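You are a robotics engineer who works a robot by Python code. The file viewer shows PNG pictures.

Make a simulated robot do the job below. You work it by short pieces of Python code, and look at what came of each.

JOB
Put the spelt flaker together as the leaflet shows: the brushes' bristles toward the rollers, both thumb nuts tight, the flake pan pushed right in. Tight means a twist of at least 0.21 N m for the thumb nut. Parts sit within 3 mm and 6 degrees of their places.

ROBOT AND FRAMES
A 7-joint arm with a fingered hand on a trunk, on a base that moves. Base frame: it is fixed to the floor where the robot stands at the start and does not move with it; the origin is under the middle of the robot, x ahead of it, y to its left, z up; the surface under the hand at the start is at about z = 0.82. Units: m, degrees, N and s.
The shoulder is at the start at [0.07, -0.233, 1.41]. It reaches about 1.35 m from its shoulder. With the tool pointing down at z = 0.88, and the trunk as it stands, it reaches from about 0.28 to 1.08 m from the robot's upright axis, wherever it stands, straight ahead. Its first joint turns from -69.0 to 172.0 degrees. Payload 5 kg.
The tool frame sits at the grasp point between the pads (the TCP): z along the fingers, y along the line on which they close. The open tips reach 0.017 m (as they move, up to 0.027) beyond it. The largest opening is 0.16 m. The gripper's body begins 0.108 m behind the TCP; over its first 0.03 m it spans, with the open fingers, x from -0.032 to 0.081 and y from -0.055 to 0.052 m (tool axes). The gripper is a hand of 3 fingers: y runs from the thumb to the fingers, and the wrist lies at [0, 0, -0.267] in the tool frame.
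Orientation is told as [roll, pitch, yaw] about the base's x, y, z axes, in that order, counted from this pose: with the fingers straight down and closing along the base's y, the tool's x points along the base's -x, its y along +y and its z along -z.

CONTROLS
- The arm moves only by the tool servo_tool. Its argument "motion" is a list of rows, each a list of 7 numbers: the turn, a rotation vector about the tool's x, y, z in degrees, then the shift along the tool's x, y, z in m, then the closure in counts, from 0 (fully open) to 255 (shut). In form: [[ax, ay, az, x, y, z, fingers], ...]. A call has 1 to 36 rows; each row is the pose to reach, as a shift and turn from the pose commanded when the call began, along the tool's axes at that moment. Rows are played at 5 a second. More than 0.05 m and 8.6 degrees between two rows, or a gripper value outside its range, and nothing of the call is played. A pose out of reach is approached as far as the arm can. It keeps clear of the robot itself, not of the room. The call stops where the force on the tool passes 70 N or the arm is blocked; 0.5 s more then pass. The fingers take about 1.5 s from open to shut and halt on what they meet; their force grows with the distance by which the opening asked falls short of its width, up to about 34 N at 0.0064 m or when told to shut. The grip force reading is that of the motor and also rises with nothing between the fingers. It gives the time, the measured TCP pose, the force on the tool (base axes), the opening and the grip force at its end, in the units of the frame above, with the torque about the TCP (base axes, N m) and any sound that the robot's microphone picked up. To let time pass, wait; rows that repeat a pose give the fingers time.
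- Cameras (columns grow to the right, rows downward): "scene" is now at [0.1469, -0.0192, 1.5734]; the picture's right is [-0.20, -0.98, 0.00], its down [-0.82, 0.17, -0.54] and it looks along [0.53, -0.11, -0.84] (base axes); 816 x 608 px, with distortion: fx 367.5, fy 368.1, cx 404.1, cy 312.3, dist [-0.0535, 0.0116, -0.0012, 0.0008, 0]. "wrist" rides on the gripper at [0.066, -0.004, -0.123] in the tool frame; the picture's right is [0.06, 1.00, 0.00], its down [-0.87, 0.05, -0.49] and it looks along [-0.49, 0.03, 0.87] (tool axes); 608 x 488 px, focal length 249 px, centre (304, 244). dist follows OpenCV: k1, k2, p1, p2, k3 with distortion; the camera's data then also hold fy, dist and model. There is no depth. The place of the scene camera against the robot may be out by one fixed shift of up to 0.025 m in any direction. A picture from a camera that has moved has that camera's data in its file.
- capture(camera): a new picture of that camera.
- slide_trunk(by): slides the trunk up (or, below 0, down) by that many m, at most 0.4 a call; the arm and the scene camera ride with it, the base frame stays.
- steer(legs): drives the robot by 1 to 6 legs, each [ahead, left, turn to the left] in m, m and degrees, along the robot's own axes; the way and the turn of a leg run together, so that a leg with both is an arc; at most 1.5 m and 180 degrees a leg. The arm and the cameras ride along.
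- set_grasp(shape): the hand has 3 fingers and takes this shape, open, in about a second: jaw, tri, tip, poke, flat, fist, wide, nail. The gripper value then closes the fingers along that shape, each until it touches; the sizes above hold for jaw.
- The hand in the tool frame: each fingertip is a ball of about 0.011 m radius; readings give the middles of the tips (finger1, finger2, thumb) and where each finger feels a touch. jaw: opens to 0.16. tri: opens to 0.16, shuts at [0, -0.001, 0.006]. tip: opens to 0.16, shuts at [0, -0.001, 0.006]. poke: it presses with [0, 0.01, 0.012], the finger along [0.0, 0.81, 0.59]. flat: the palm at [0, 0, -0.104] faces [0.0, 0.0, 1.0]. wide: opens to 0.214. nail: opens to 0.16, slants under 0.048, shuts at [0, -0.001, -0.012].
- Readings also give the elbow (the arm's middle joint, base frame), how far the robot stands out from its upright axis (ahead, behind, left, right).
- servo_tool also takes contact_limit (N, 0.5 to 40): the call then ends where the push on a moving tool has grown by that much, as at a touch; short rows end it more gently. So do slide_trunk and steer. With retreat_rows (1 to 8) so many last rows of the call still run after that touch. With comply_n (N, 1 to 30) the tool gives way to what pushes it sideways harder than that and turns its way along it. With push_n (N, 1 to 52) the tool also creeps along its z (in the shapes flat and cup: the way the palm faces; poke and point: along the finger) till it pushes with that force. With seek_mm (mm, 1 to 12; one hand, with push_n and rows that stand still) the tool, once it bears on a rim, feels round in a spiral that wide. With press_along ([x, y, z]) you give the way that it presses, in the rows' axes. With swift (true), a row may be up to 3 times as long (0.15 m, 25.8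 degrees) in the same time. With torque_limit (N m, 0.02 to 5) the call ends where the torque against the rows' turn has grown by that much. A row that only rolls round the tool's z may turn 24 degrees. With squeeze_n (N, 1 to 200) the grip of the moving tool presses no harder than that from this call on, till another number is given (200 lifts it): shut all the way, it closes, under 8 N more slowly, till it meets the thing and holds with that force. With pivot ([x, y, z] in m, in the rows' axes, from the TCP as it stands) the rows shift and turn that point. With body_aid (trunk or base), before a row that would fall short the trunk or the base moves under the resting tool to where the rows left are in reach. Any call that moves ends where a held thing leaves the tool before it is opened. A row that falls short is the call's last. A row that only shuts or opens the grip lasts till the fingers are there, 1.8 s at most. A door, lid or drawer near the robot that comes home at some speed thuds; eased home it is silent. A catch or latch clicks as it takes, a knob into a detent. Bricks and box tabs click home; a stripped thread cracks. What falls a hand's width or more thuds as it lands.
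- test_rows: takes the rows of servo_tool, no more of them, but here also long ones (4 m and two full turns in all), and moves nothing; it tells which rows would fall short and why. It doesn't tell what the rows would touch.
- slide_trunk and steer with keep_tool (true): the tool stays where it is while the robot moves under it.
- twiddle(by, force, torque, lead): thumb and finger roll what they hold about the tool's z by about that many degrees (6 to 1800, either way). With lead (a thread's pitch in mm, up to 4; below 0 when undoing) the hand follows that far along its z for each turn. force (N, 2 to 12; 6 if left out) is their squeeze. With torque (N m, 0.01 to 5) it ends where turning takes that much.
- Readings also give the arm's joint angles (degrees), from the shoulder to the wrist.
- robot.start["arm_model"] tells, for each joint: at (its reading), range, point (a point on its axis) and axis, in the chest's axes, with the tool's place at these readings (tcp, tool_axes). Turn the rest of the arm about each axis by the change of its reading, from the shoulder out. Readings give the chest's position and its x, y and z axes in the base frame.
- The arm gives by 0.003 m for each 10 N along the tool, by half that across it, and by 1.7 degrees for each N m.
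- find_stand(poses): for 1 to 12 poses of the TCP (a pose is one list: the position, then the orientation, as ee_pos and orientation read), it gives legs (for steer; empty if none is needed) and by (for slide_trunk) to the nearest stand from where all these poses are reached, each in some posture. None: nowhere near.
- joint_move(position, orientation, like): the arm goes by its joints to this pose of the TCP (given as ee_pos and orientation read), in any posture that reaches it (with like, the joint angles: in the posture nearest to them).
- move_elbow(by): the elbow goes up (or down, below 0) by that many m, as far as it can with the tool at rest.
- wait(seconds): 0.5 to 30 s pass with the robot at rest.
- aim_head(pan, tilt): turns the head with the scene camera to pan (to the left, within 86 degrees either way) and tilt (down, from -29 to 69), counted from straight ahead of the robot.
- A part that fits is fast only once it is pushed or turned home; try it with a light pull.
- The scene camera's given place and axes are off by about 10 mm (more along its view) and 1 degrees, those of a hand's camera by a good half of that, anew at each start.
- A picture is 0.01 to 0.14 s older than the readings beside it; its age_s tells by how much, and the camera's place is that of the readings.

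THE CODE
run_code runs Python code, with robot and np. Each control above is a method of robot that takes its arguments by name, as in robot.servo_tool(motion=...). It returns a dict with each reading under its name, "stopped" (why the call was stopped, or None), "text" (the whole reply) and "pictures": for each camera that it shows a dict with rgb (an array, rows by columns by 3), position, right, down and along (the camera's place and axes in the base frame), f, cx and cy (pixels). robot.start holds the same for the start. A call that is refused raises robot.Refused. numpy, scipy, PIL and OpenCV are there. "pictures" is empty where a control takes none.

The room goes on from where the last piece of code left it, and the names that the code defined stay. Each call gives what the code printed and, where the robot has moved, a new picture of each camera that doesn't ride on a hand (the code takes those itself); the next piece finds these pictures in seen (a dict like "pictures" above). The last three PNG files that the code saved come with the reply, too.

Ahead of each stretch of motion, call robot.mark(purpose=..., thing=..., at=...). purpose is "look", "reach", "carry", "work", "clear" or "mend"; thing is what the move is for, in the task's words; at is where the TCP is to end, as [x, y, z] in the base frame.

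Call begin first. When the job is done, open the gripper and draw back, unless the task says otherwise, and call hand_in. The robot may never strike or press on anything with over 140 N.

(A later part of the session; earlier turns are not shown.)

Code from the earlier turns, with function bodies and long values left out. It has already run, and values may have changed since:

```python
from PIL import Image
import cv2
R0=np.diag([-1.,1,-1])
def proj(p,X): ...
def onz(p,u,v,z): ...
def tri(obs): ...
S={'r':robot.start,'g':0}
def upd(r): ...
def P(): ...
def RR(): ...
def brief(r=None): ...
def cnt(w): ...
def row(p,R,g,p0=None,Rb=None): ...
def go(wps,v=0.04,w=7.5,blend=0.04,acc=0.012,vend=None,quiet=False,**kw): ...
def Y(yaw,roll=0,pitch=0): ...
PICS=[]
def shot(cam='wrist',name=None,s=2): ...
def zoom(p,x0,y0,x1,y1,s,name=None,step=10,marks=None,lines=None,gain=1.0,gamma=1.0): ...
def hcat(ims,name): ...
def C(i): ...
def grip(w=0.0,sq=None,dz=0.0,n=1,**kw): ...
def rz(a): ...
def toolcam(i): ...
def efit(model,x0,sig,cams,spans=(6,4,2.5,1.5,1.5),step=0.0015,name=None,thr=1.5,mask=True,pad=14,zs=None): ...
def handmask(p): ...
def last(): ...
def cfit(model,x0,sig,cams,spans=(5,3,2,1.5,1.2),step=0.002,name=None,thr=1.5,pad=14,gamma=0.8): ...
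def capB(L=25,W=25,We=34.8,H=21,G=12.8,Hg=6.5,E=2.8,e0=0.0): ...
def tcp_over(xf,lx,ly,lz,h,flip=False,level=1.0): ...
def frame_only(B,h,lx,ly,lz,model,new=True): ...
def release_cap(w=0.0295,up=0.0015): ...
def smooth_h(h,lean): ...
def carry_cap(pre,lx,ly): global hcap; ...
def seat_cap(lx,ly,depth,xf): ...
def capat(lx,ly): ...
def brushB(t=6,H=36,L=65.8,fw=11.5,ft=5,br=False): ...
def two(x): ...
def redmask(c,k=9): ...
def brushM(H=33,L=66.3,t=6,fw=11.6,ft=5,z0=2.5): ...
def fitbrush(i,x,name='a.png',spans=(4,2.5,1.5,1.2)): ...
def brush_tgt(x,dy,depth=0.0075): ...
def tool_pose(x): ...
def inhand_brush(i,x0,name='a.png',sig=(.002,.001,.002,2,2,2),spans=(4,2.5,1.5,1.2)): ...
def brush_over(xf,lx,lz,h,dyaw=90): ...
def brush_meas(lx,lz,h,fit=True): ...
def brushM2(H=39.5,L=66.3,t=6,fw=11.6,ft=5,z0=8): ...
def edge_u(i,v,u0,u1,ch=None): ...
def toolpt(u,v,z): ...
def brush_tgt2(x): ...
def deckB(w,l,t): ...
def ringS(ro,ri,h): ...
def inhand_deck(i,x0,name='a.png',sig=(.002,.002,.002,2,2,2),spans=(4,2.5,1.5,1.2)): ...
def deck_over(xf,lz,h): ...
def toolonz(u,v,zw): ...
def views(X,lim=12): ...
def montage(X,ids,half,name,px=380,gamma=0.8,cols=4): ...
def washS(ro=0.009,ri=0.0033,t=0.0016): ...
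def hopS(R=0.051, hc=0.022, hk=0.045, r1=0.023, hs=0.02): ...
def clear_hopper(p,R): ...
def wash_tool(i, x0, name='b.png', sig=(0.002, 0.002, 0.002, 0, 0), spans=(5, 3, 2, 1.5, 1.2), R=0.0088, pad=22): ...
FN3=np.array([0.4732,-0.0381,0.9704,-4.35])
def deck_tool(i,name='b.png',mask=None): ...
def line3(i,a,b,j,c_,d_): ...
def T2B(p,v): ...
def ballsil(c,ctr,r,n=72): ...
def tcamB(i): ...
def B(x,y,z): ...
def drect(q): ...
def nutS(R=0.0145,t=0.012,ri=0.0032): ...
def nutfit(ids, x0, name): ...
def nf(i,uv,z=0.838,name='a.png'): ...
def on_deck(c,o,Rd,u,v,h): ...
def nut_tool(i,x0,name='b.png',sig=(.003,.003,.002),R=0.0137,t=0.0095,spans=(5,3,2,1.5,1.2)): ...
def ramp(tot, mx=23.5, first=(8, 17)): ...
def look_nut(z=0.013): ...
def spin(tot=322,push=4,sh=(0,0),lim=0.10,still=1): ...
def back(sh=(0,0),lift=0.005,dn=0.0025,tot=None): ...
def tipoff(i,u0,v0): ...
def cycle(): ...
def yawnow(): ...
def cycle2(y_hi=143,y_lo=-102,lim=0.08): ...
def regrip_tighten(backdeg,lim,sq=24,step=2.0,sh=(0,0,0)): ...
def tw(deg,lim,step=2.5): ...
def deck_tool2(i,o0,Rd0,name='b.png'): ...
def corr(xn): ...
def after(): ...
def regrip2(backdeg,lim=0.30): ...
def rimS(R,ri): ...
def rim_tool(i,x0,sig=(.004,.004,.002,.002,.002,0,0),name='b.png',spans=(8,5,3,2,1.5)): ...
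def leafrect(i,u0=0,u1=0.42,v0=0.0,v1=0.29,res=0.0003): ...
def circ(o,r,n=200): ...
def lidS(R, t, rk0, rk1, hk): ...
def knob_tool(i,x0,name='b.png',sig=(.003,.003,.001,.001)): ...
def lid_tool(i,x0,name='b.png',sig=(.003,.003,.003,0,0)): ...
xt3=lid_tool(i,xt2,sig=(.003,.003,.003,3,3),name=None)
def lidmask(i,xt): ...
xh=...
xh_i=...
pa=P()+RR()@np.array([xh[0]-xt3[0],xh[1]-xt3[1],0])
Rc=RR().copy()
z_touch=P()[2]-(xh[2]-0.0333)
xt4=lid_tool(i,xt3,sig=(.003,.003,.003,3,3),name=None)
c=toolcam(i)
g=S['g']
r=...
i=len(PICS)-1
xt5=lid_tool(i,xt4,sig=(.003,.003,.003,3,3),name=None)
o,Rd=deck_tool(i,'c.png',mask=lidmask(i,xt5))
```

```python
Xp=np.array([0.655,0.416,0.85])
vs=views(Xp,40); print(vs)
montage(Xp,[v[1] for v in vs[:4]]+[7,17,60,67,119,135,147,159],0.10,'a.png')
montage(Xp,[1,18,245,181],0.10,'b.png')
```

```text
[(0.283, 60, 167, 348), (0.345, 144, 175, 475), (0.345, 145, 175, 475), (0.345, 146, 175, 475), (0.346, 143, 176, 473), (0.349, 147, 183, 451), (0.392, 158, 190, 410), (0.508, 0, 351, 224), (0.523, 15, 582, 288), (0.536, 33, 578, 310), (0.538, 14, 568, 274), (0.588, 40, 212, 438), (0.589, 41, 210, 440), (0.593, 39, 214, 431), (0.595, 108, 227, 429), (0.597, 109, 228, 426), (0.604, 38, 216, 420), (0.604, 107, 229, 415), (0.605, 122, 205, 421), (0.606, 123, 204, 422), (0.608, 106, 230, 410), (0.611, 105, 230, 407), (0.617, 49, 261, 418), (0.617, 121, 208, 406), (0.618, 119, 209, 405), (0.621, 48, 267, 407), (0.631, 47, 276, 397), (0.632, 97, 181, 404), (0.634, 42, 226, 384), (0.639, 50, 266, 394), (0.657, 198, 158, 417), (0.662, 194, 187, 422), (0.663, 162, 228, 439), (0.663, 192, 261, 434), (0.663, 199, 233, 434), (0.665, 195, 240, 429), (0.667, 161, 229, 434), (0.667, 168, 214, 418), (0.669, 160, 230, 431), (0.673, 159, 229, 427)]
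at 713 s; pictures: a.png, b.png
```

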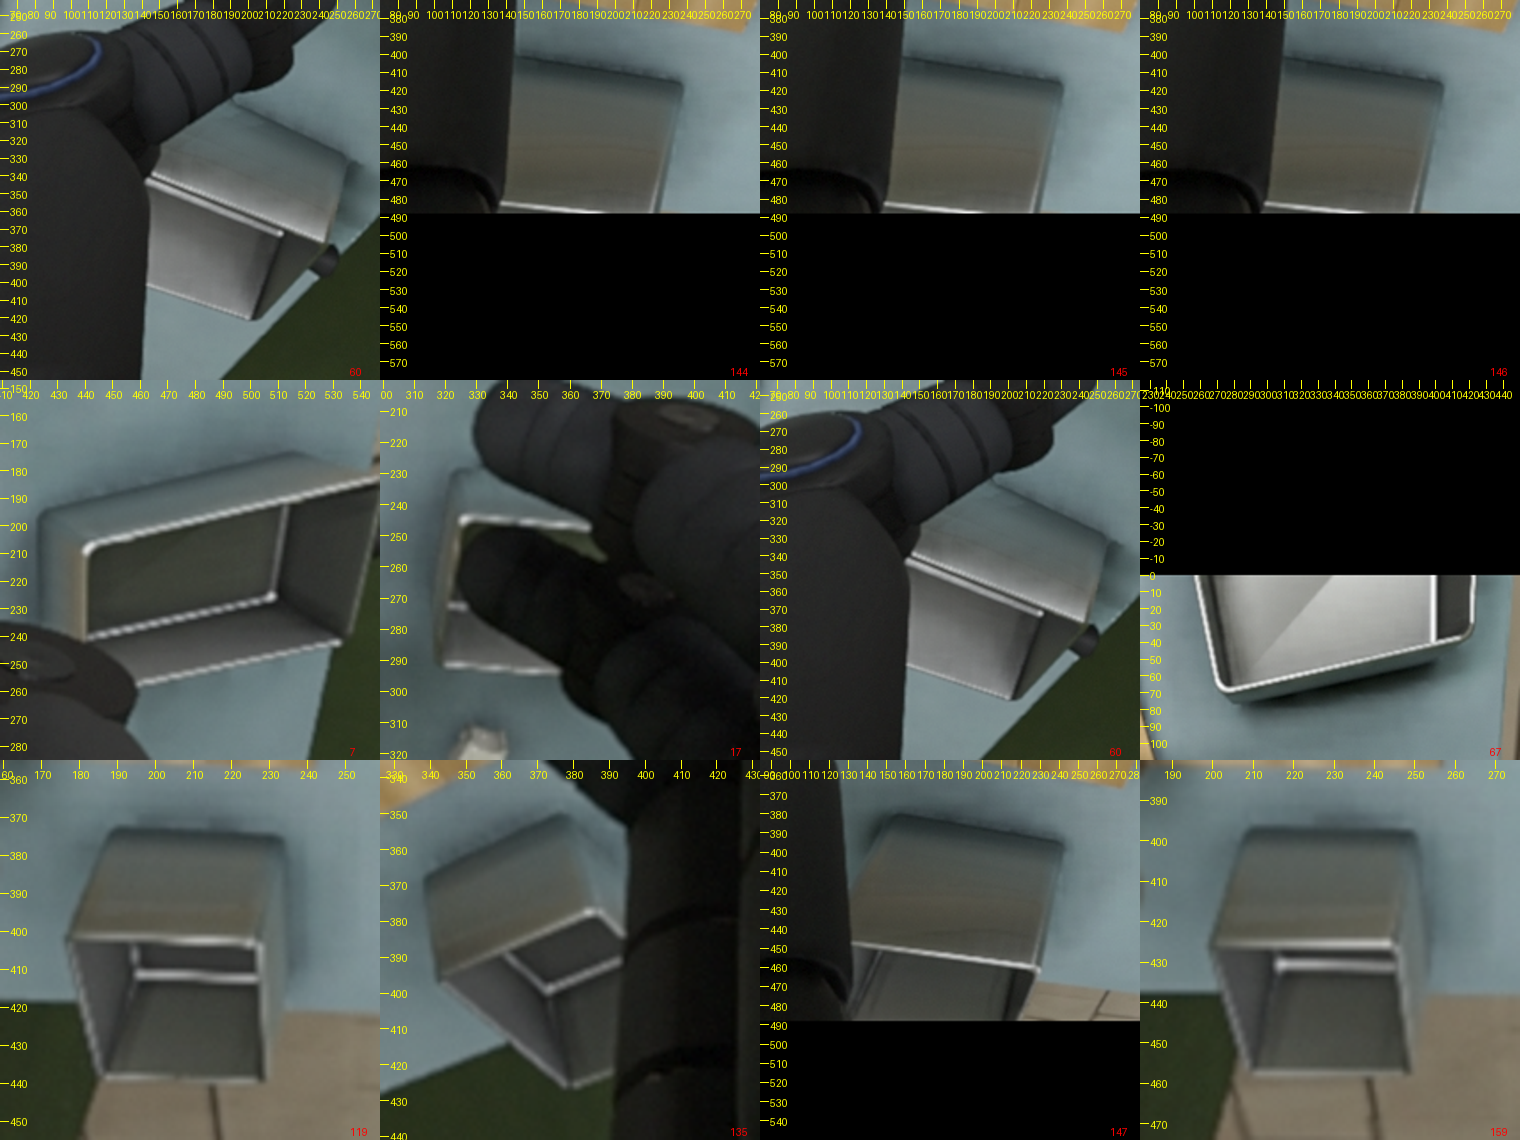

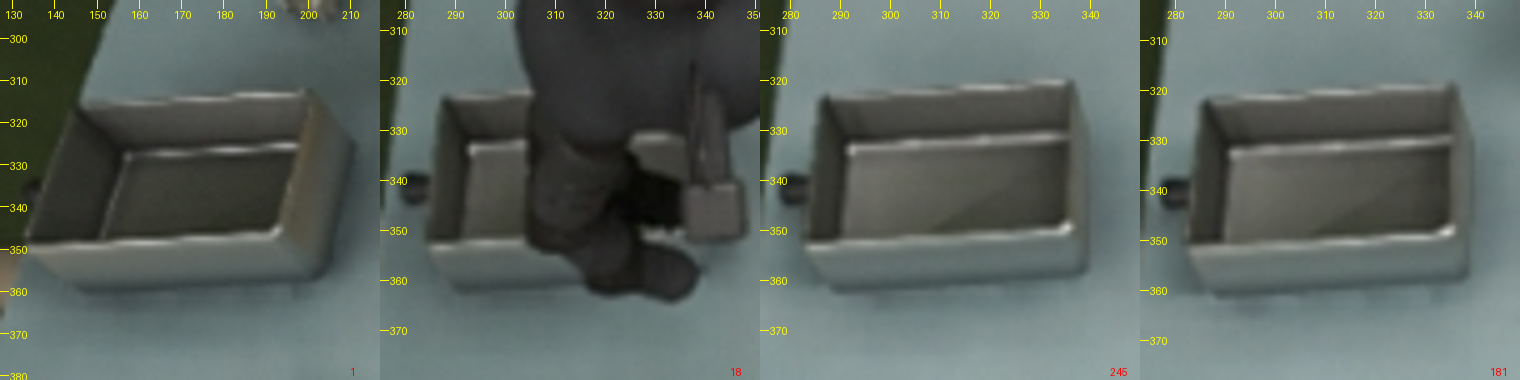

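```python
def panB(L,W,H,t=0.0008):
    # pan frame: x = from knob end toward the far end; origin centre of the bottom
    return np.array([[[-L/2,-W/2,0],[L/2,W/2,t]],[[-L/2,-W/2,0],[L/2,-W/2+t,H]],[[-L/2,W/2-t,0],[L/2,W/2,H]],[[-L/2,-W/2,0],[-L/2+t,W/2,H]],[[L/2-t,-W/2,0],[L/2,W/2,H]]])
# corner triangulation first
cs={'rear-left(near knob, far x)':[(7,(533,243)),(60,(203,420)),(119,(187,439)),(159,(209,458))],
    'far end, near x':[(7,(440,207)),(119,(228,402)),(159,(245,425)),(147,(228,462))]}
```

```text
at 713 s; pictures: none, as the robot has not moved
```

```python
for k,v in cs.items(): print(k,tri([(C(i),u,w) for i,(u,w) in v]))
print('knob end near x',tri([(C(60),243,377),(C(119),228,439),(C(159),249,459),(C(1),133,350)]))
print('far end far x',tri([(C(119),177,401),(C(159),199,425),(C(17),317,291),(C(67),203,68)]))
print('knob',tri([(C(60),243,387),(C(245),280.5,342)]))
```

```text
rear-left(near knob, far x) (array([0.7043, 0.4726, 0.8791]), [array([ 2.5, -1.6]), array([-2.5,  2.5]), array([-0.8, -1.3]), array([ 0.7, -0.5])])
far end, near x (array([0.6052, 0.3556, 0.8759]), [array([0.7, 0.3]), array([-1.3,  0. ]), array([ 0.2, -0.1]), array([ 2.8, -0.8])])
knob end near x (array([0.6212, 0.4841, 0.8777]), [array([-1.6,  1.9]), array([ 1.1, -0.3]), array([ 0.4, -1.8]), array([-1.1, -1. ])])
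far end far x (array([0.6758, 0.3165, 0.897 ]), [array([-1.2,  2.2]), array([-0.1,  4. ]), array([-18.1,   0.4]), array([ 27.5, -10.9])])
knob (array([0.6672, 0.4967, 0.8567]), [array([-0.3, -0.1]), array([-0.1,  0. ])])
at 713 s; pictures: none, as the robot has not moved
```

```python
cams=[C(7),C(119),C(159),C(147),C(67),C(135)]
xp=efit(lambda x:(panB(*x[4:7]),x[:3],rz(x[3])),[0.6555,0.414,0.8205,-97,0.128,0.086,0.056],(.004,.004,.001,3,.004,.003,.003),cams,name='a.png',spans=(6,4,3,2,1.5),step=0.003)
```

```text
fit [  0.6573   0.4153   0.8211 -97.173    0.1245   0.088    0.0567] n [(263, 285), (517, 561), (511, 561), (115, 126), (250, 263), (143, 163)] med 0.32
at 713 s; pictures: a.png
```

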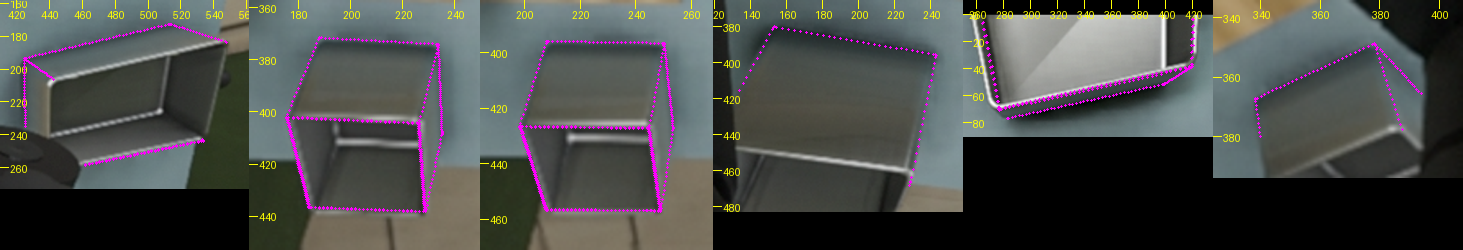

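```python
Rf=rz(FN3[3]); Of=FN3[:3]
def F2B(x,y,z): return np.array([Of[0],Of[1],0])+Rf@np.array([x,y,0])+[0,0,z]
def B2F(X): d=Rf.T@(np.array(X)-[Of[0],Of[1],0]); return d
for i,pts in ((251,[(236,57),(397,119)]),(243,[(262,24.5),(401,112)]),(241,[(265,33),(389,109)]),(250,[(275,51)])):
    for u,v in pts: print(i,(u,v),B2F(onz(tcamB(i),u,v,0.844)))
Xf=F2B(-0.09,0,0.844); vs=views(Xf,60); print(vs)
Xr=F2B(0.062,0,0.88); 
```

```text
251 (236, 57) [-0.0875 -0.1055  0.844 ]
251 (397, 119) [-0.0878  0.1059  0.844 ]
243 (262, 24.5) [-0.0875  0.1086  0.844 ]
243 (401, 112) [0.0854 0.1074 0.844 ]
241 (265, 33) [-0.0883  0.1087  0.844 ]
241 (389, 109) [0.0846 0.1087 0.844 ]
250 (275, 51) [-0.0872 -0.1078  0.844 ]
[(0.206, 49, 481, 247), (0.218, 48, 486, 240), (0.24, 47, 494, 235), (0.243, 50, 447, 218), (0.26, 41, 408, 191), (0.26, 58, 366, 104), (0.26, 59, 368, 102), (0.261, 40, 411, 189), (0.262, 139, 331, 43), (0.263, 65, 237, 95), (0.265, 66, 238, 95), (0.266, 73, 373, 50), (0.266, 138, 331, 44), (0.267, 23, 367, 32), (0.267, 99, 327, 178), (0.268, 33, 235, 94), (0.268, 74, 374, 52), (0.27, 57, 367, 103), (0.27, 86, 232, 41), (0.27, 100, 329, 178), (0.271, 22, 366, 49), (0.271, 31, 236, 93), (0.271, 32, 235, 95), (0.271, 87, 231, 40), (0.271, 137, 331, 45), (0.272, 39, 406, 186), (0.274, 64, 240, 95), (0.275, 26, 357, 105), (0.275, 63, 240, 97), (0.276, 21, 364, 49), (0.276, 30, 241, 97), (0.276, 123, 378, 183), (0.277, 15, 233, 39), (0.277, 56, 362, 104), (0.277, 72, 371, 50), (0.277, 82, 233, 43), (0.277, 83, 233, 43), (0.277, 84, 233, 42), (0.277, 136, 328, 47), (0.278, 122, 380, 182), (0.279, 71, 371, 54), (0.282, 80, 233, 44), (0.282, 81, 235, 43), (0.283, 135, 329, 47), (0.284, 79, 241, 44), (0.288, 170, 211, 101), (0.289, 38, 396, 184), (0.289, 169, 211, 102), (0.29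, 98, 327, 172), (0.291, 227, 197, 148), (0.291, 230, 198, 149), (0.292, 221, 199, 144), (0.292, 224, 198, 143), (0.292, 229, 197, 149), (0.292, 234, 196, 150), (0.293, 223, 197, 145), (0.293, 226, 198, 147), (0.293, 233, 196, 148), (0.295, 93, 330, 173), (0.295, 95, 331, 173)]
at 713 s; pictures: none, as the robot has not moved
```

```python
montage(F2B(-0.03,0,0.87),[49,47,41,99,123,38],0.11,'a.png',px=500,cols=3,gamma=0.6)
print(views(F2B(0.03,0,0.844),30))
# leaflet panels
for i,nm in ((243,'b.png'),): 
    hcat([leafrect(243,-0.005,0.10,-0.01,0.10,0.00017),leafrect(241,-0.005,0.10,-0.01,0.10,0.00017)],nm)
print(views(np.array([0.66,-0.20,0.87]),30))
```

```text
[(0.238, 40, 283, 181), (0.238, 41, 281, 183), (0.25, 39, 285, 179), (0.264, 123, 262, 176), (0.265, 122, 264, 175), (0.268, 108, 300, 178), (0.268, 139, 231, 144), (0.269, 38, 283, 177), (0.272, 109, 300, 178), (0.272, 138, 233, 143), (0.273, 73, 348, 191), (0.276, 86, 246, 185), (0.276, 87, 245, 185), (0.276, 137, 234, 142), (0.277, 22, 346, 189), (0.277, 99, 208, 171), (0.278, 23, 344, 178), (0.278, 169, 334, 122), (0.278, 170, 334, 122), (0.279, 47, 363, 197), (0.279, 100, 211, 171), (0.28, 187, 322, 115), (0.281, 183, 325, 114), (0.281, 185, 323, 115), (0.281, 189, 320, 115), (0.282, 21, 343, 186), (0.282, 205, 353, 146), (0.283, 84, 246, 183), (0.283, 136, 234, 142), (0.283, 176, 320, 113)]
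[(0.221, 53, 212, 415), (0.222, 52, 213, 415), (0.223, 54, 212, 417), (0.225, 55, 214, 411), (0.243, 51, 231, 359), (0.31, 162, 31, 76), (0.316, 194, 60, 23), (0.317, 161, 42, 78), (0.319, 199, 49, 76), (0.321, 160, 49, 79), (0.322, 192, 51, 104), (0.324, 195, 57, 81), (0.327, 168, 65, 50), (0.327, 179, 526, 77), (0.328, 177, 527, 84), (0.329, 159, 54, 80), (0.331, 175, 521, 96), (0.333, 182, 522, 114), (0.338, 167, 79, 54), (0.338, 171, 520, 117), (0.34, 163, 74, 83), (0.349, 73, 214, 317), (0.351, 74, 215, 316), (0.352, 22, 217, 317), (0.352, 174, 488, 212), (0.355, 21, 215, 311), (0.355, 23, 216, 304), (0.355, 176, 475, 236), (0.355, 185, 471, 243), (0.355, 187, 469, 245)]
at 713 s; pictures: a.png, b.png
```

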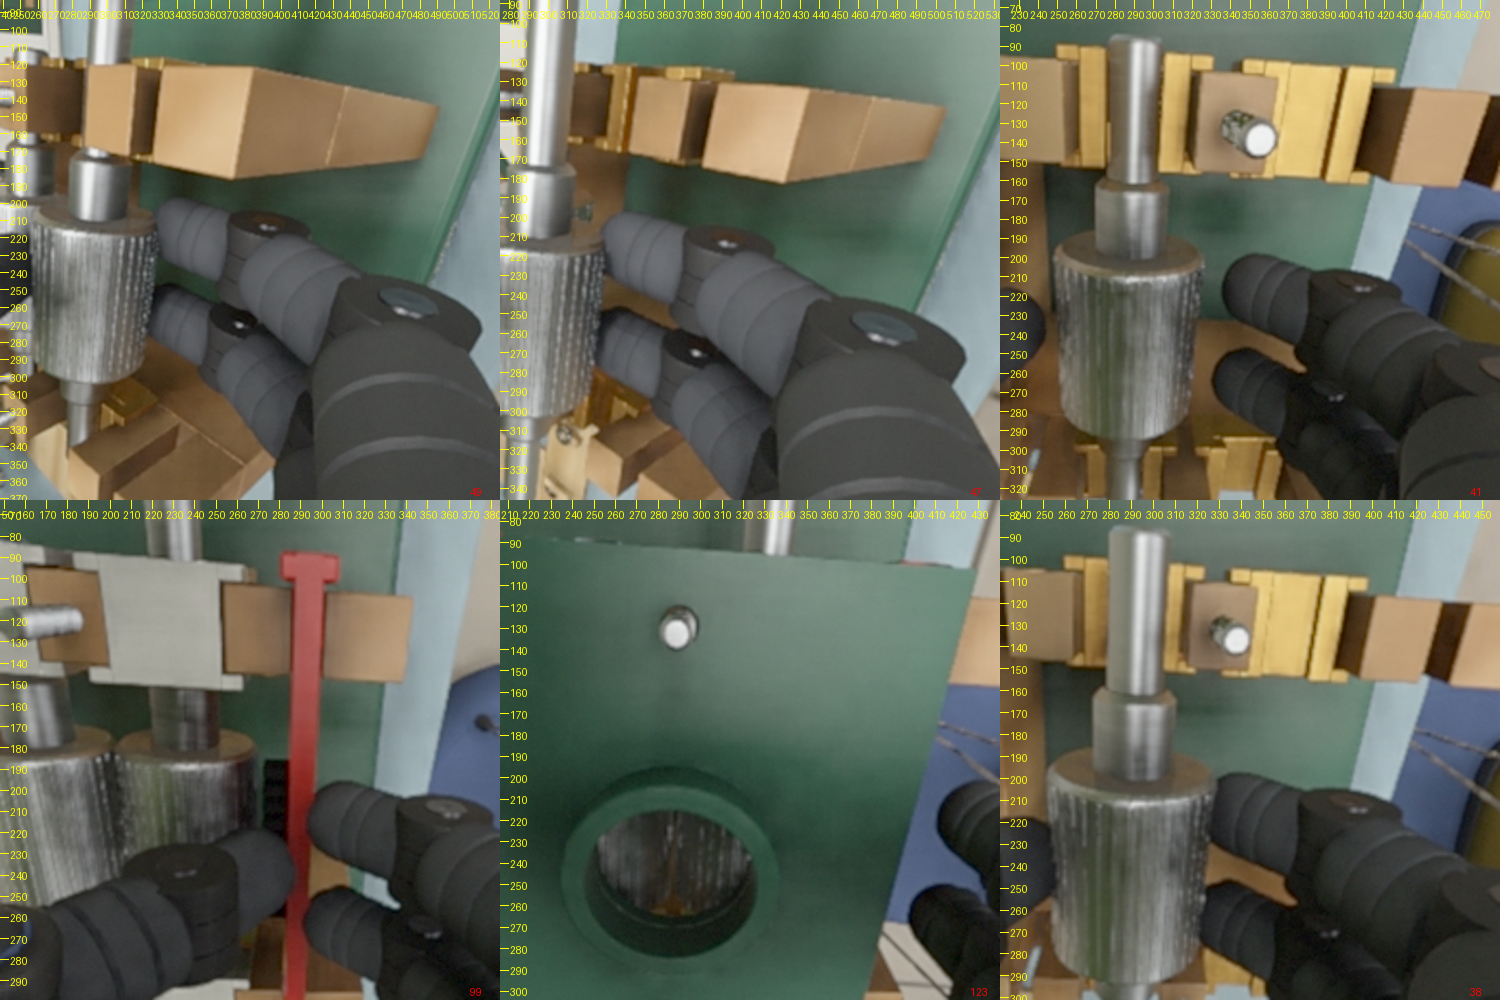

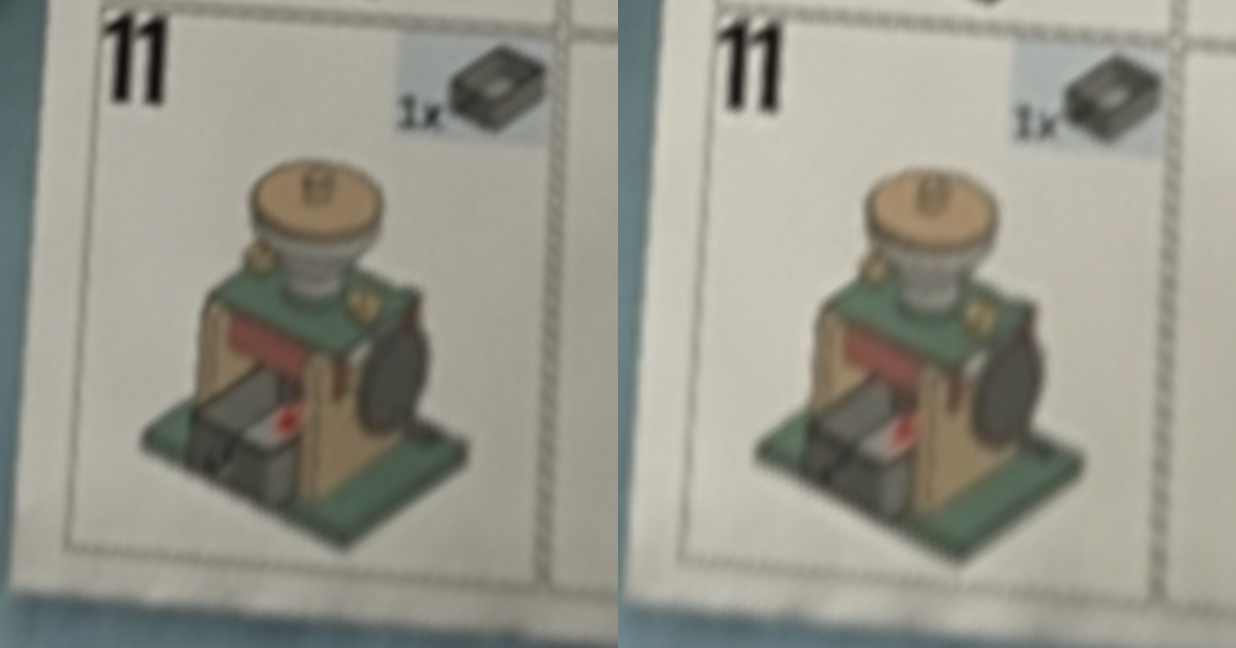

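```python
pc=np.array([0.6573,0.4153,0.8205]); pyaw=-97.2
def Rp(yaw,a,flip=False): return Y(yaw+180,0,a) if flip else Y(yaw,0,-a)
def pan_tcp(c,yaw,a,flip=False,gx=-0.033,gz=0.036):
    R=Rp(yaw,a,flip); return c+rz(yaw)@np.array([gx,0,gz])-R@np.array([0,0,0.0055]),R
def tr(wps):
    t=robot.test_rows(motion=[row(p,R,0) for p,R in wps])['text']; return t.split('\nfingertips')[0]
for flip in (False,True):
  for a in (0,15,30):
    pk,Rk=pan_tcp(pc,pyaw,a,flip)
    d0,Rd0=pan_tcp(F2B(-0.155,0,0.852),FN3[3],a,flip); d1,_=pan_tcp(F2B(-0.07,0,0.845),FN3[3],a,flip)
    mid=Rp(-50,a,flip) if not flip else Rp(-50,a,True)
    pre=[(P()+[0,0,0.04],RR()),(np.array([0.52,0.2,1.1]),Y(-40) if not flip else Y(50)),(pk+[0,0,0.08],Rk),(pk,Rk)]
    post=[(pk+[0,0,0.06],Rk),(np.array([0.40,0.25,0.93]),mid),(d0+[0,0.08,0.02],Rd0),(d0,Rd0),(d1,Rd0)]
    print(flip,a,np.round(pk,3),np.round(d0,3),'|',tr(pre),'||',tr(pre+post)); print()
print(robot.start['arm_model'])
```

```text
False 0 [0.661 0.448 0.862] [ 0.286 -0.024  0.894] | would fall short: row 3, 4 (row 3: joint 5, 7 at its end (1 is at the shoulder); short by 0.056 m and 10.0 degrees; another posture of the arm reaches the last pose; with body_aid the robot looks for a place from which the rows are in reach) || would fall short: row 3, 4, 5, 6 (row 3: joint 5, 7 at its end (1 is at the shoulder); short by 0.056 m and 10.0 degrees; another posture of the arm reaches the last pose; with body_aid the robot looks for a place from which the rows are in reach)

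False 15 [0.662 0.449 0.862] [ 0.284 -0.024  0.893] | would fall short: row 3, 4 (row 3: joint 5, 7 at its end (1 is at the shoulder); short by 0.104 m and 20.0 degrees; another posture of the arm reaches the last pose; with body_aid the robot looks for a place from which the rows are in reach) || would fall short: row 3, 4, 5, 6, 7, 8 (row 3: joint 5, 7 at its end (1 is at the shoulder); short by 0.104 m and 20.0 degrees; another posture of the arm reaches the last pose; with body_aid the robot looks for a place from which the rows are in reach)

False 30 [0.662 0.451 0.861] [ 0.283 -0.024  0.893] | would fall short: row 3, 4 (row 3: joint 5, 7 at its end (1 is at the shoulder); short by 0.133 m and 27.0 degrees; the last pose is in reach with the trunk moved by -0.1 m; with body_aid the robot looks for a place from which the rows are in reach) || would fall short: row 3, 4, 5, 6, 7, 8, 9 (row 3: joint 5, 7 at its end (1 is at the shoulder); short by 0.133 m and 27.0 degrees; another posture of the arm reaches the last pose; with body_aid the robot looks for a place from which the rows are in reach)

True 0 [0.661 0.448 0.862] [ 0.286 -0.024  0.894] | every row is in reach || every row is in reach

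True 15 [0.662 0.449 0.862] [ 0.284 -0.024  0.893] | every row is in reach || would fall short: row 7, 8 (row 7: joint 3, 4 at its end (1 is at the shoulder); short by 0.082 m and 16.0 degrees; another posture of the arm reaches the last pose; with body_aid the robot looks for a place from which the rows are in reach)

True 30 [0.662 0.451 0.861] [ 0.283 -0.024  0.893] | every row is in reach || would fall short: row 7, 8, 9 (row 7: joint 3, 5 at its end (1 is at the shoulder); short by 0.162 m and 33.0 degrees; another posture of the arm reaches the last pose; with body_aid the robot looks for a place from which the rows are in reach)

{'at': [109.89, -7.84, -91.98, 102.83, -80.89, 17.93, 111.75], 'range': [[-66.0, 170.0], [-23.0, 147.0], [-147.0, 147.0], [2.0, 144.0], [-84.0, 84.0], [-115.0, 115.0], [-172.0, 172.0]], 'point': [[0.0639, -0.1447, 0.0009], [0.0639, -0.2327, 0.0009], [0.2206, -0.2097, 0.0584], [0.5818, -0.1187, 0.1894], [0.4794, 0.2912, 0.1362], [0.5071, 0.302, 0.0468], [0.5075, 0.302, -0.0082]], 'axis': [[0.0, -1.0, 0.0004], [0.3443, -0.0004, -0.9389], [0.9301, 0.1365, 0.341], [-0.3485, 0.0345, 0.9367], [0.8811, 0.3529, 0.3148], [-0.3708, 0.9287, -0.0031], [0.008, -0.0002, -1.0]], 'slides': [False, False, False, False, False, False, False], 'tcp': [0.5092, 0.3019, -0.2199], 'tool_axes': [[-1.0, -0.0004, -0.008], [-0.0004, 1.0, -0.0002], [0.008, -0.0002, -1.0]]}
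at 713 s; pictures: scene
```

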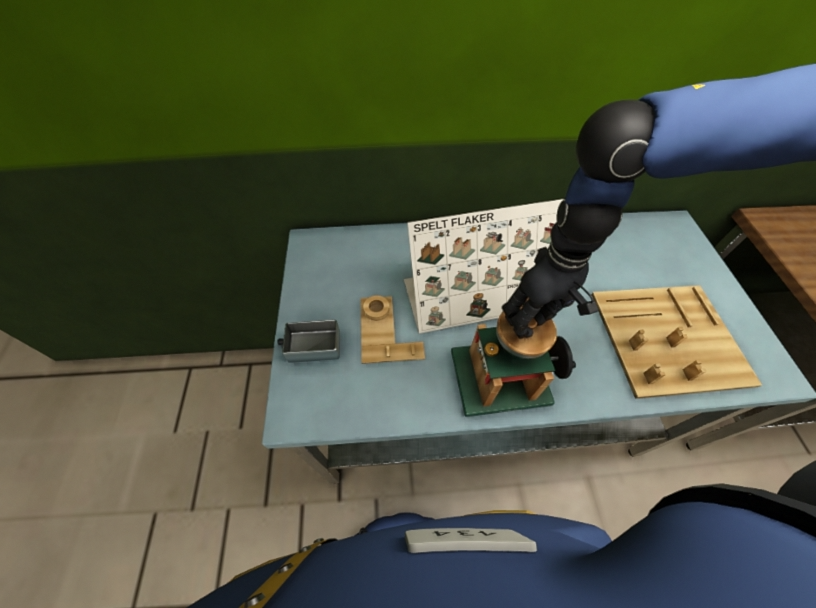

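```python
def poses(a,flip=True):
    pk,Rk=pan_tcp(pc,pyaw,a,flip)
    d0,Rd0=pan_tcp(F2B(-0.160,0,0.852),FN3[3],a,flip); d1,_=pan_tcp(F2B(-0.07,0,0.845),FN3[3],a,flip)
    return [(pk+[0,0,0.08],Rk),(pk,Rk),(pk+[0,0,0.07],Rk),(np.array([0.40,0.27,0.93]),Rp(-50,a,flip)),(d0+[-0.005,0.09,0.02],Rp(-10,a,flip)),(d0+[-0.02,0,0],Rd0),(d1,Rd0)]
import time
t0=time.time()
for a in (25,30):
  for dx in (0,-0.08,-0.15,-0.22):
    out=[]
    for dy in (0,0.1,0.2,0.3):
        sh=np.array([dx,dy,0])
        w=[(P()+[0,0,0.04],RR()),(np.array([0.55,0.1,1.1]),Y(50))]+[(p-sh,R) for p,R in poses(a)]
        t=tr(w); out.append('OK' if t.startswith('every') else t[18:75])
    print(a,dx,out)
print(time.time()-t0)
```

```text
25 0 ['row 7, 8, 9 (row 7: joint 3, 5 at its end (1 is at the sh', 'row 7, 8, 9 (row 7: joint 3, 5 at its end (1 is at the sh', 'row 7, 8, 9 (row 7: joint 3, 5 at its end (1 is at the sh', 'row 7, 8 (row 7: joint 7 at its end (1 is at the shoulder']
25 -0.08 ['row 7, 8 (row 7: joint 3, 5 at its end (1 is at the shoul', 'row 7, 8, 9 (row 7: joint 4 at its end (1 is at the shoul', 'row 8 (row 8: joint 3, 7 at its end (1 is at the shoulder', 'OK']
25 -0.15 ['row 4 (row 4: joint 2, 5 at its end (1 is at the shoulder', 'OK', 'OK', 'OK']
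25 -0.22 ['row 3, 4, 5 (row 3: joint 2, 5 at its end (1 is at the sh', 'OK', 'OK', 'OK']
30 0 ['row 7, 8, 9 (row 7: joint 2, 3, 5 at its end (1 is at the', 'row 7, 8, 9 (row 7: joint 3, 5 at its end (1 is at the sh', 'row 6, 7, 8, 9 (row 6: joint 3, 5 at its end (1 is at the', 'row 6, 7, 8, 9 (row 6: joint 3, 5 at its end (1 is at the']
30 -0.08 ['row 4, 5, 7, 8, 9 (row 4: joint 2, 5 at its end (1 is at ', 'row 7, 8, 9 (row 7: joint 3, 5 at its end (1 is at the sh', 'row 7, 8, 9 (row 7: joint 3, 5 at its end (1 is at the sh', 'row 7 (row 7: joint 3, 7 at its end (1 is at the shoulder']
30 -0.15 ['row 3, 4, 5, 7, 8 (row 3: joint 2, 5 at its end (1 is at ', 'row 7, 8 (row 7: joint 3 at its end (1 is at the shoulder', 'row 8, 9 (row 8: joint 3, 7 at its end (1 is at the shoul', 'row 8 (row 8: joint 3, 7 at its end (1 is at the shoulder']
30 -0.22 ['row 3, 4, 5, 6 (row 3: joint 2, 5 at its end (1 is at the', 'row 3, 4, 5 (row 3: joint 2, 3, 5 at its end (1 is at the', 'OK', 'row 8 (row 8: joint 7 at its end (1 is at the shoulder); ']
34.17518377304077
at 713 s; pictures: scene
```

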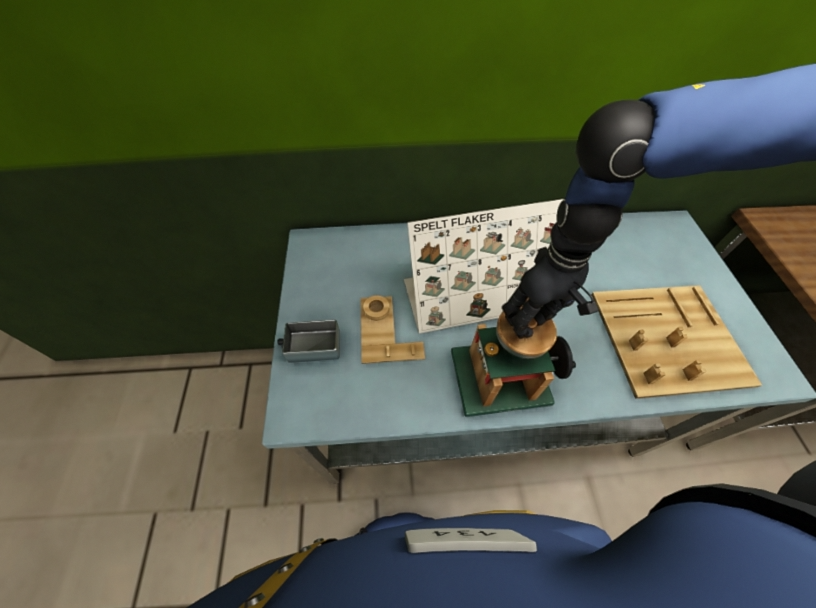

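```python
L=[(i,round(p['tips'][0][1],3)) for i,p in enumerate(PICS) if p['cam']=='wrist' and p['tips'] is not None and p['tips'][0][1]>0.04]
print(L)
for X in ([-0.19,0.5,0],[-0.19,0.8,0],[-0.45,0.55,0],[-0.4,0.75,0],[0.0,0.75,0]):
    print(X,views(np.array(X,float),6))
```

```text
[(0, 0.09), (2, 0.06), (35, 0.046), (36, 0.042), (110, 0.079), (111, 0.077), (112, 0.067), (113, 0.067), (114, 0.042), (115, 0.076), (116, 0.068), (117, 0.067), (118, 0.067), (119, 0.067), (121, 0.067), (122, 0.067), (123, 0.077), (164, 0.088), (165, 0.04), (237, 0.079), (238, 0.074), (239, 0.062), (240, 0.062), (241, 0.062), (242, 0.062), (243, 0.062), (244, 0.062)]
[-0.19, 0.5, 0] [(1.157, 11, 472, 152), (1.157, 12, 473, 152), (1.182, 9, 462, 145), (1.187, 10, 472, 148), (1.208, 13, 470, 152), (1.243, 200, 242, 275)]
[-0.19, 0.8, 0] [(1.261, 11, 463, 225), (1.261, 12, 464, 225), (1.283, 9, 456, 216), (1.29, 10, 464, 219), (1.309, 13, 462, 222), (1.351, 130, 587, 71)]
[-0.45, 0.55, 0] [(1.32, 11, 544, 151), (1.32, 12, 544, 152), (1.339, 9, 532, 143), (1.35, 10, 542, 146), (1.369, 13, 539, 151), (1.403, 201, 237, 318)]
[-0.4, 0.75, 0] [(1.352, 11, 518, 205), (1.352, 12, 518, 205), (1.371, 9, 509, 195), (1.381, 10, 517, 199), (1.4, 13, 514, 202), (1.426, 201, 197, 310)]
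[0.0, 0.75, 0] [(1.129, 60, 465, 15), (1.16, 12, 418, 223), (1.204, 201, 180, 242), (1.209, 13, 418, 219), (1.228, 131, 538, 104), (1.228, 132, 537, 104)]
at 713 s; pictures: none, as the robot has not moved
```

```python
ims=[]
for i in (11,201,130):
    c=C(i); L=[proj(c,circ([-0.19,0.5,0],0.30))]
    ims.append(zoom(PICS[i],0,0,608,488,1.0,step=0,lines=L,gamma=0.8))
o_=Image.new('RGB',(608*2,488*2))
for k,im in enumerate(ims): o_.paste(im,(608*(k%2),488*(k//2)))
o_.save('a.png')
o_=Image.new('RGB',(608*2,488*2))
for k,i in enumerate((2,117,239,0)): o_.paste(zoom(PICS[i],0,0,608,488,1.0,step=50,gamma=0.6),(608*(k%2),488*(k//2)))
o_.save('b.png')
```

```text
at 713 s; pictures: a.png, b.png
```

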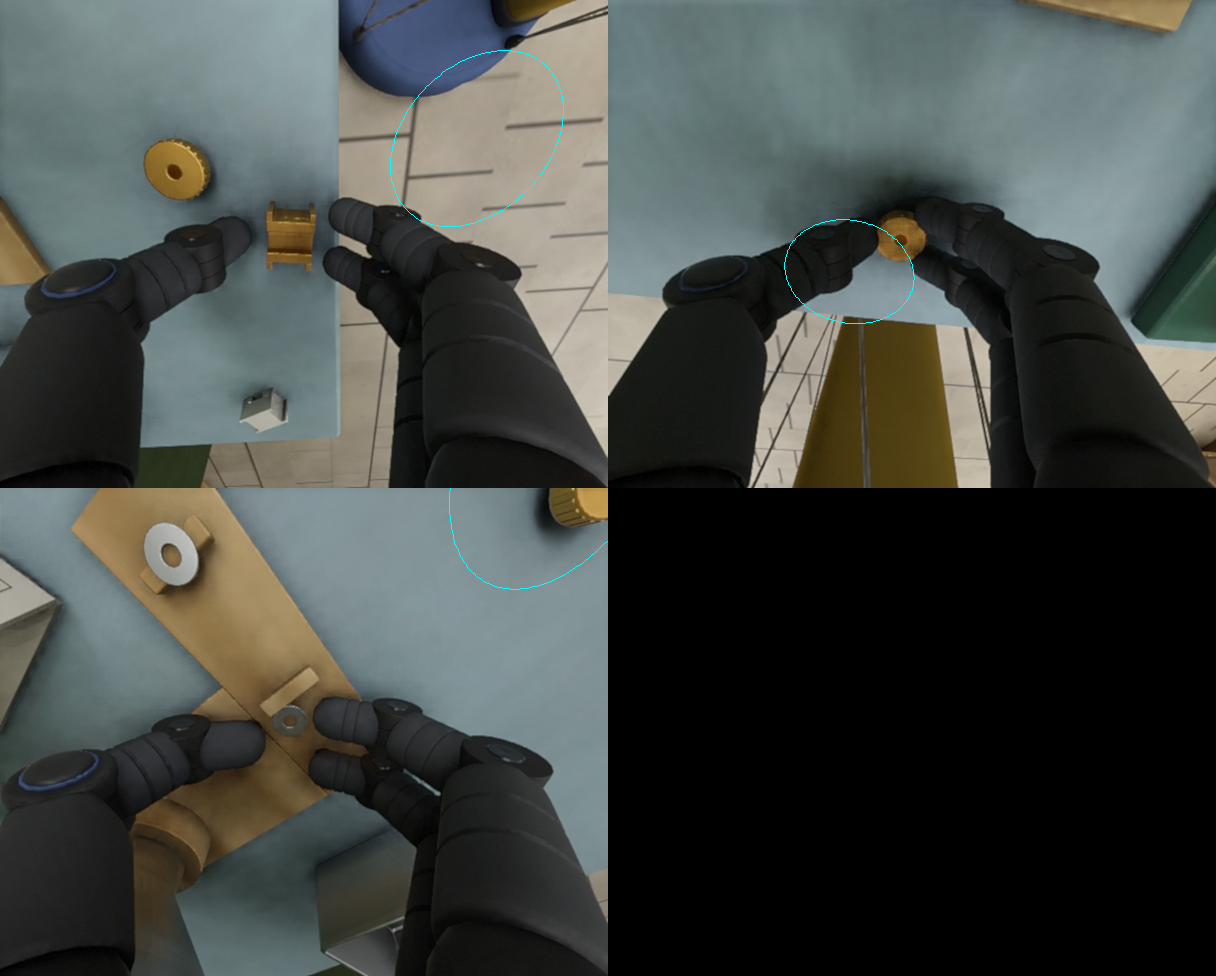

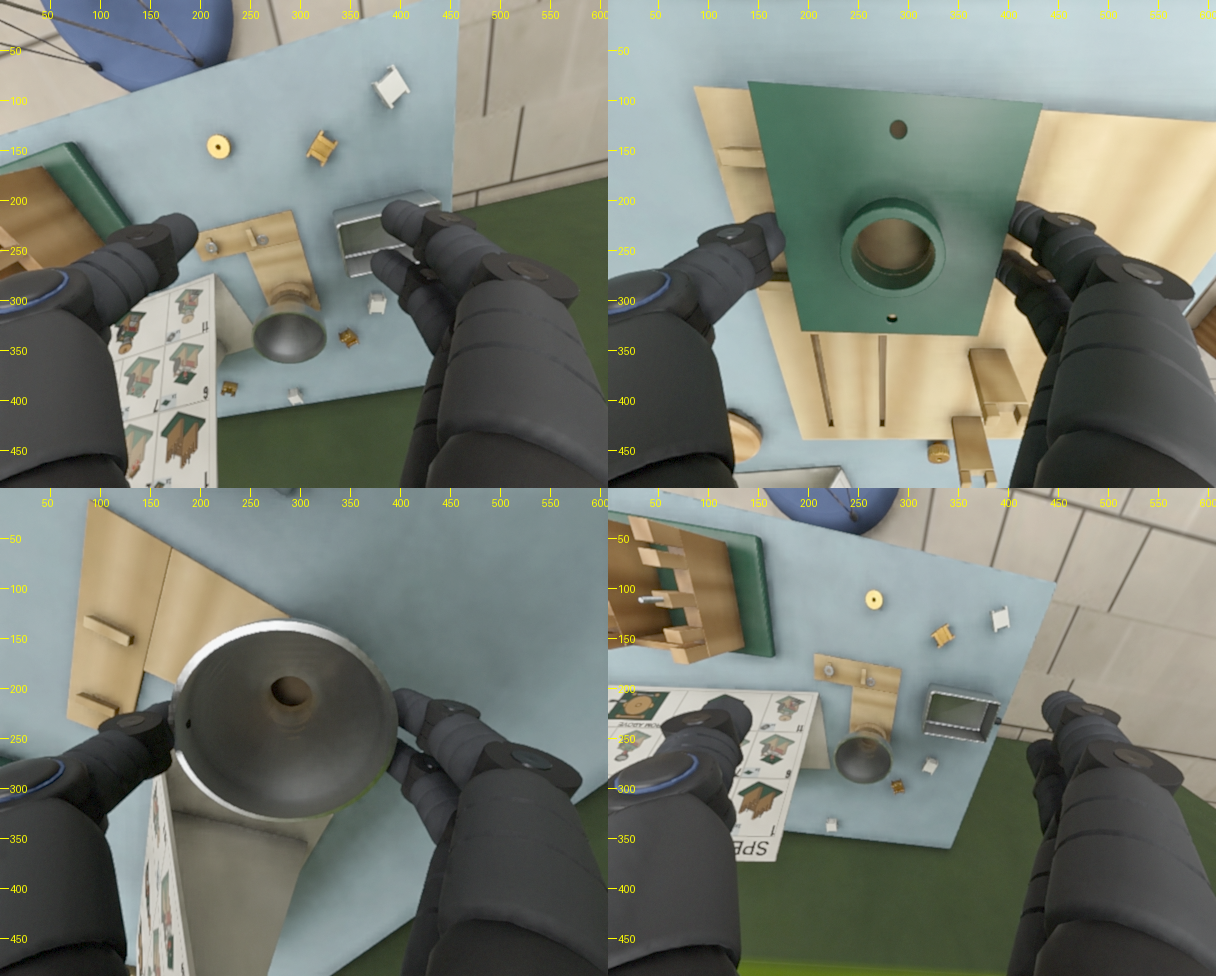

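```python
robot.mark(purpose='clear',thing='lid',at=[0.474,-0.04,1.135])
r=grip(0.04)
r=go([(P()+[0,0,0.047],None,cnt(0.06))],v=0.02,acc=0.007)
shot('wrist','a.png'); i=len(PICS)-1
xt6=lid_tool(i,xt5+[0,0,0.047,0,0],sig=(.003,.003,.003,0,0),name='b.png')
o,Rd=deck_tool(i,'c.png',mask=lidmask(i,xt6)); print(o,'offset base',RR()@(xt6[:3]-o))
```

```text
{'time_s': 714.0, 'ee_pos': [0.4739, -0.0398, 1.0877], 'orientation': [-0.1, 0.2, 10.1], 'ft_force': [0.2, 0.0, 0.9], 'moment': [0.06, 0.0, 0.02], 'opening': 0.049, 'grip_force': 11.4, 'stopped': None}
    mean force: [0.06, -0.33, 1.8]
    fingertips: [[0.0149, 0.0375, 0.006], [-0.0151, 0.037, 0.0061], [0.0002, -0.0332, 0.0052]]
    touch: [[0.0117, 0.0359, 0.0182], [-0.0174, 0.0358, 0.0178], -]
    joint angles: [102.5, 63.0, -119.0, 139.1, -74.3, -9.7, 63.1]
    joints allow a turn about the tool's z of: [110.0, -230.0]
{'time_s': 715.4, 'ee_pos': [0.4724, -0.0408, 1.1346], 'orientation': [-0.2, 0.1, 10.1], 'ft_force': [-0.3, -0.4, 0.3], 'moment': [0.0, 0.02, -0.03], 'opening': 0.0601, 'grip_force': 0.0, 'stopped': None}
    fingertips: [[0.0154, 0.04, 0.006], [-0.0139, 0.0397, 0.0071], [0.0, -0.0419, 0.0046]]
    joint angles: [108.8, 63.3, -119.0, 141.2, -76.4, -4.2, 65.1]
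    joints allow a turn about the tool's z of: [100.0, -230.0]
pic 253
cfit [-0.0003  0.0021  0.0676 -0.7156 -0.5605] n [(288, 296)] med 0.17
fit [-0.0012  0.0022  0.1575 -0.0119  0.028   0.279 ] n [(114, 117)] med 0.24
[-0.0012  0.0022  0.1575] offset base [-0.0008  0.0001  0.0899]
at 715 s; pictures: scene, a.png, b.png, c.png
```

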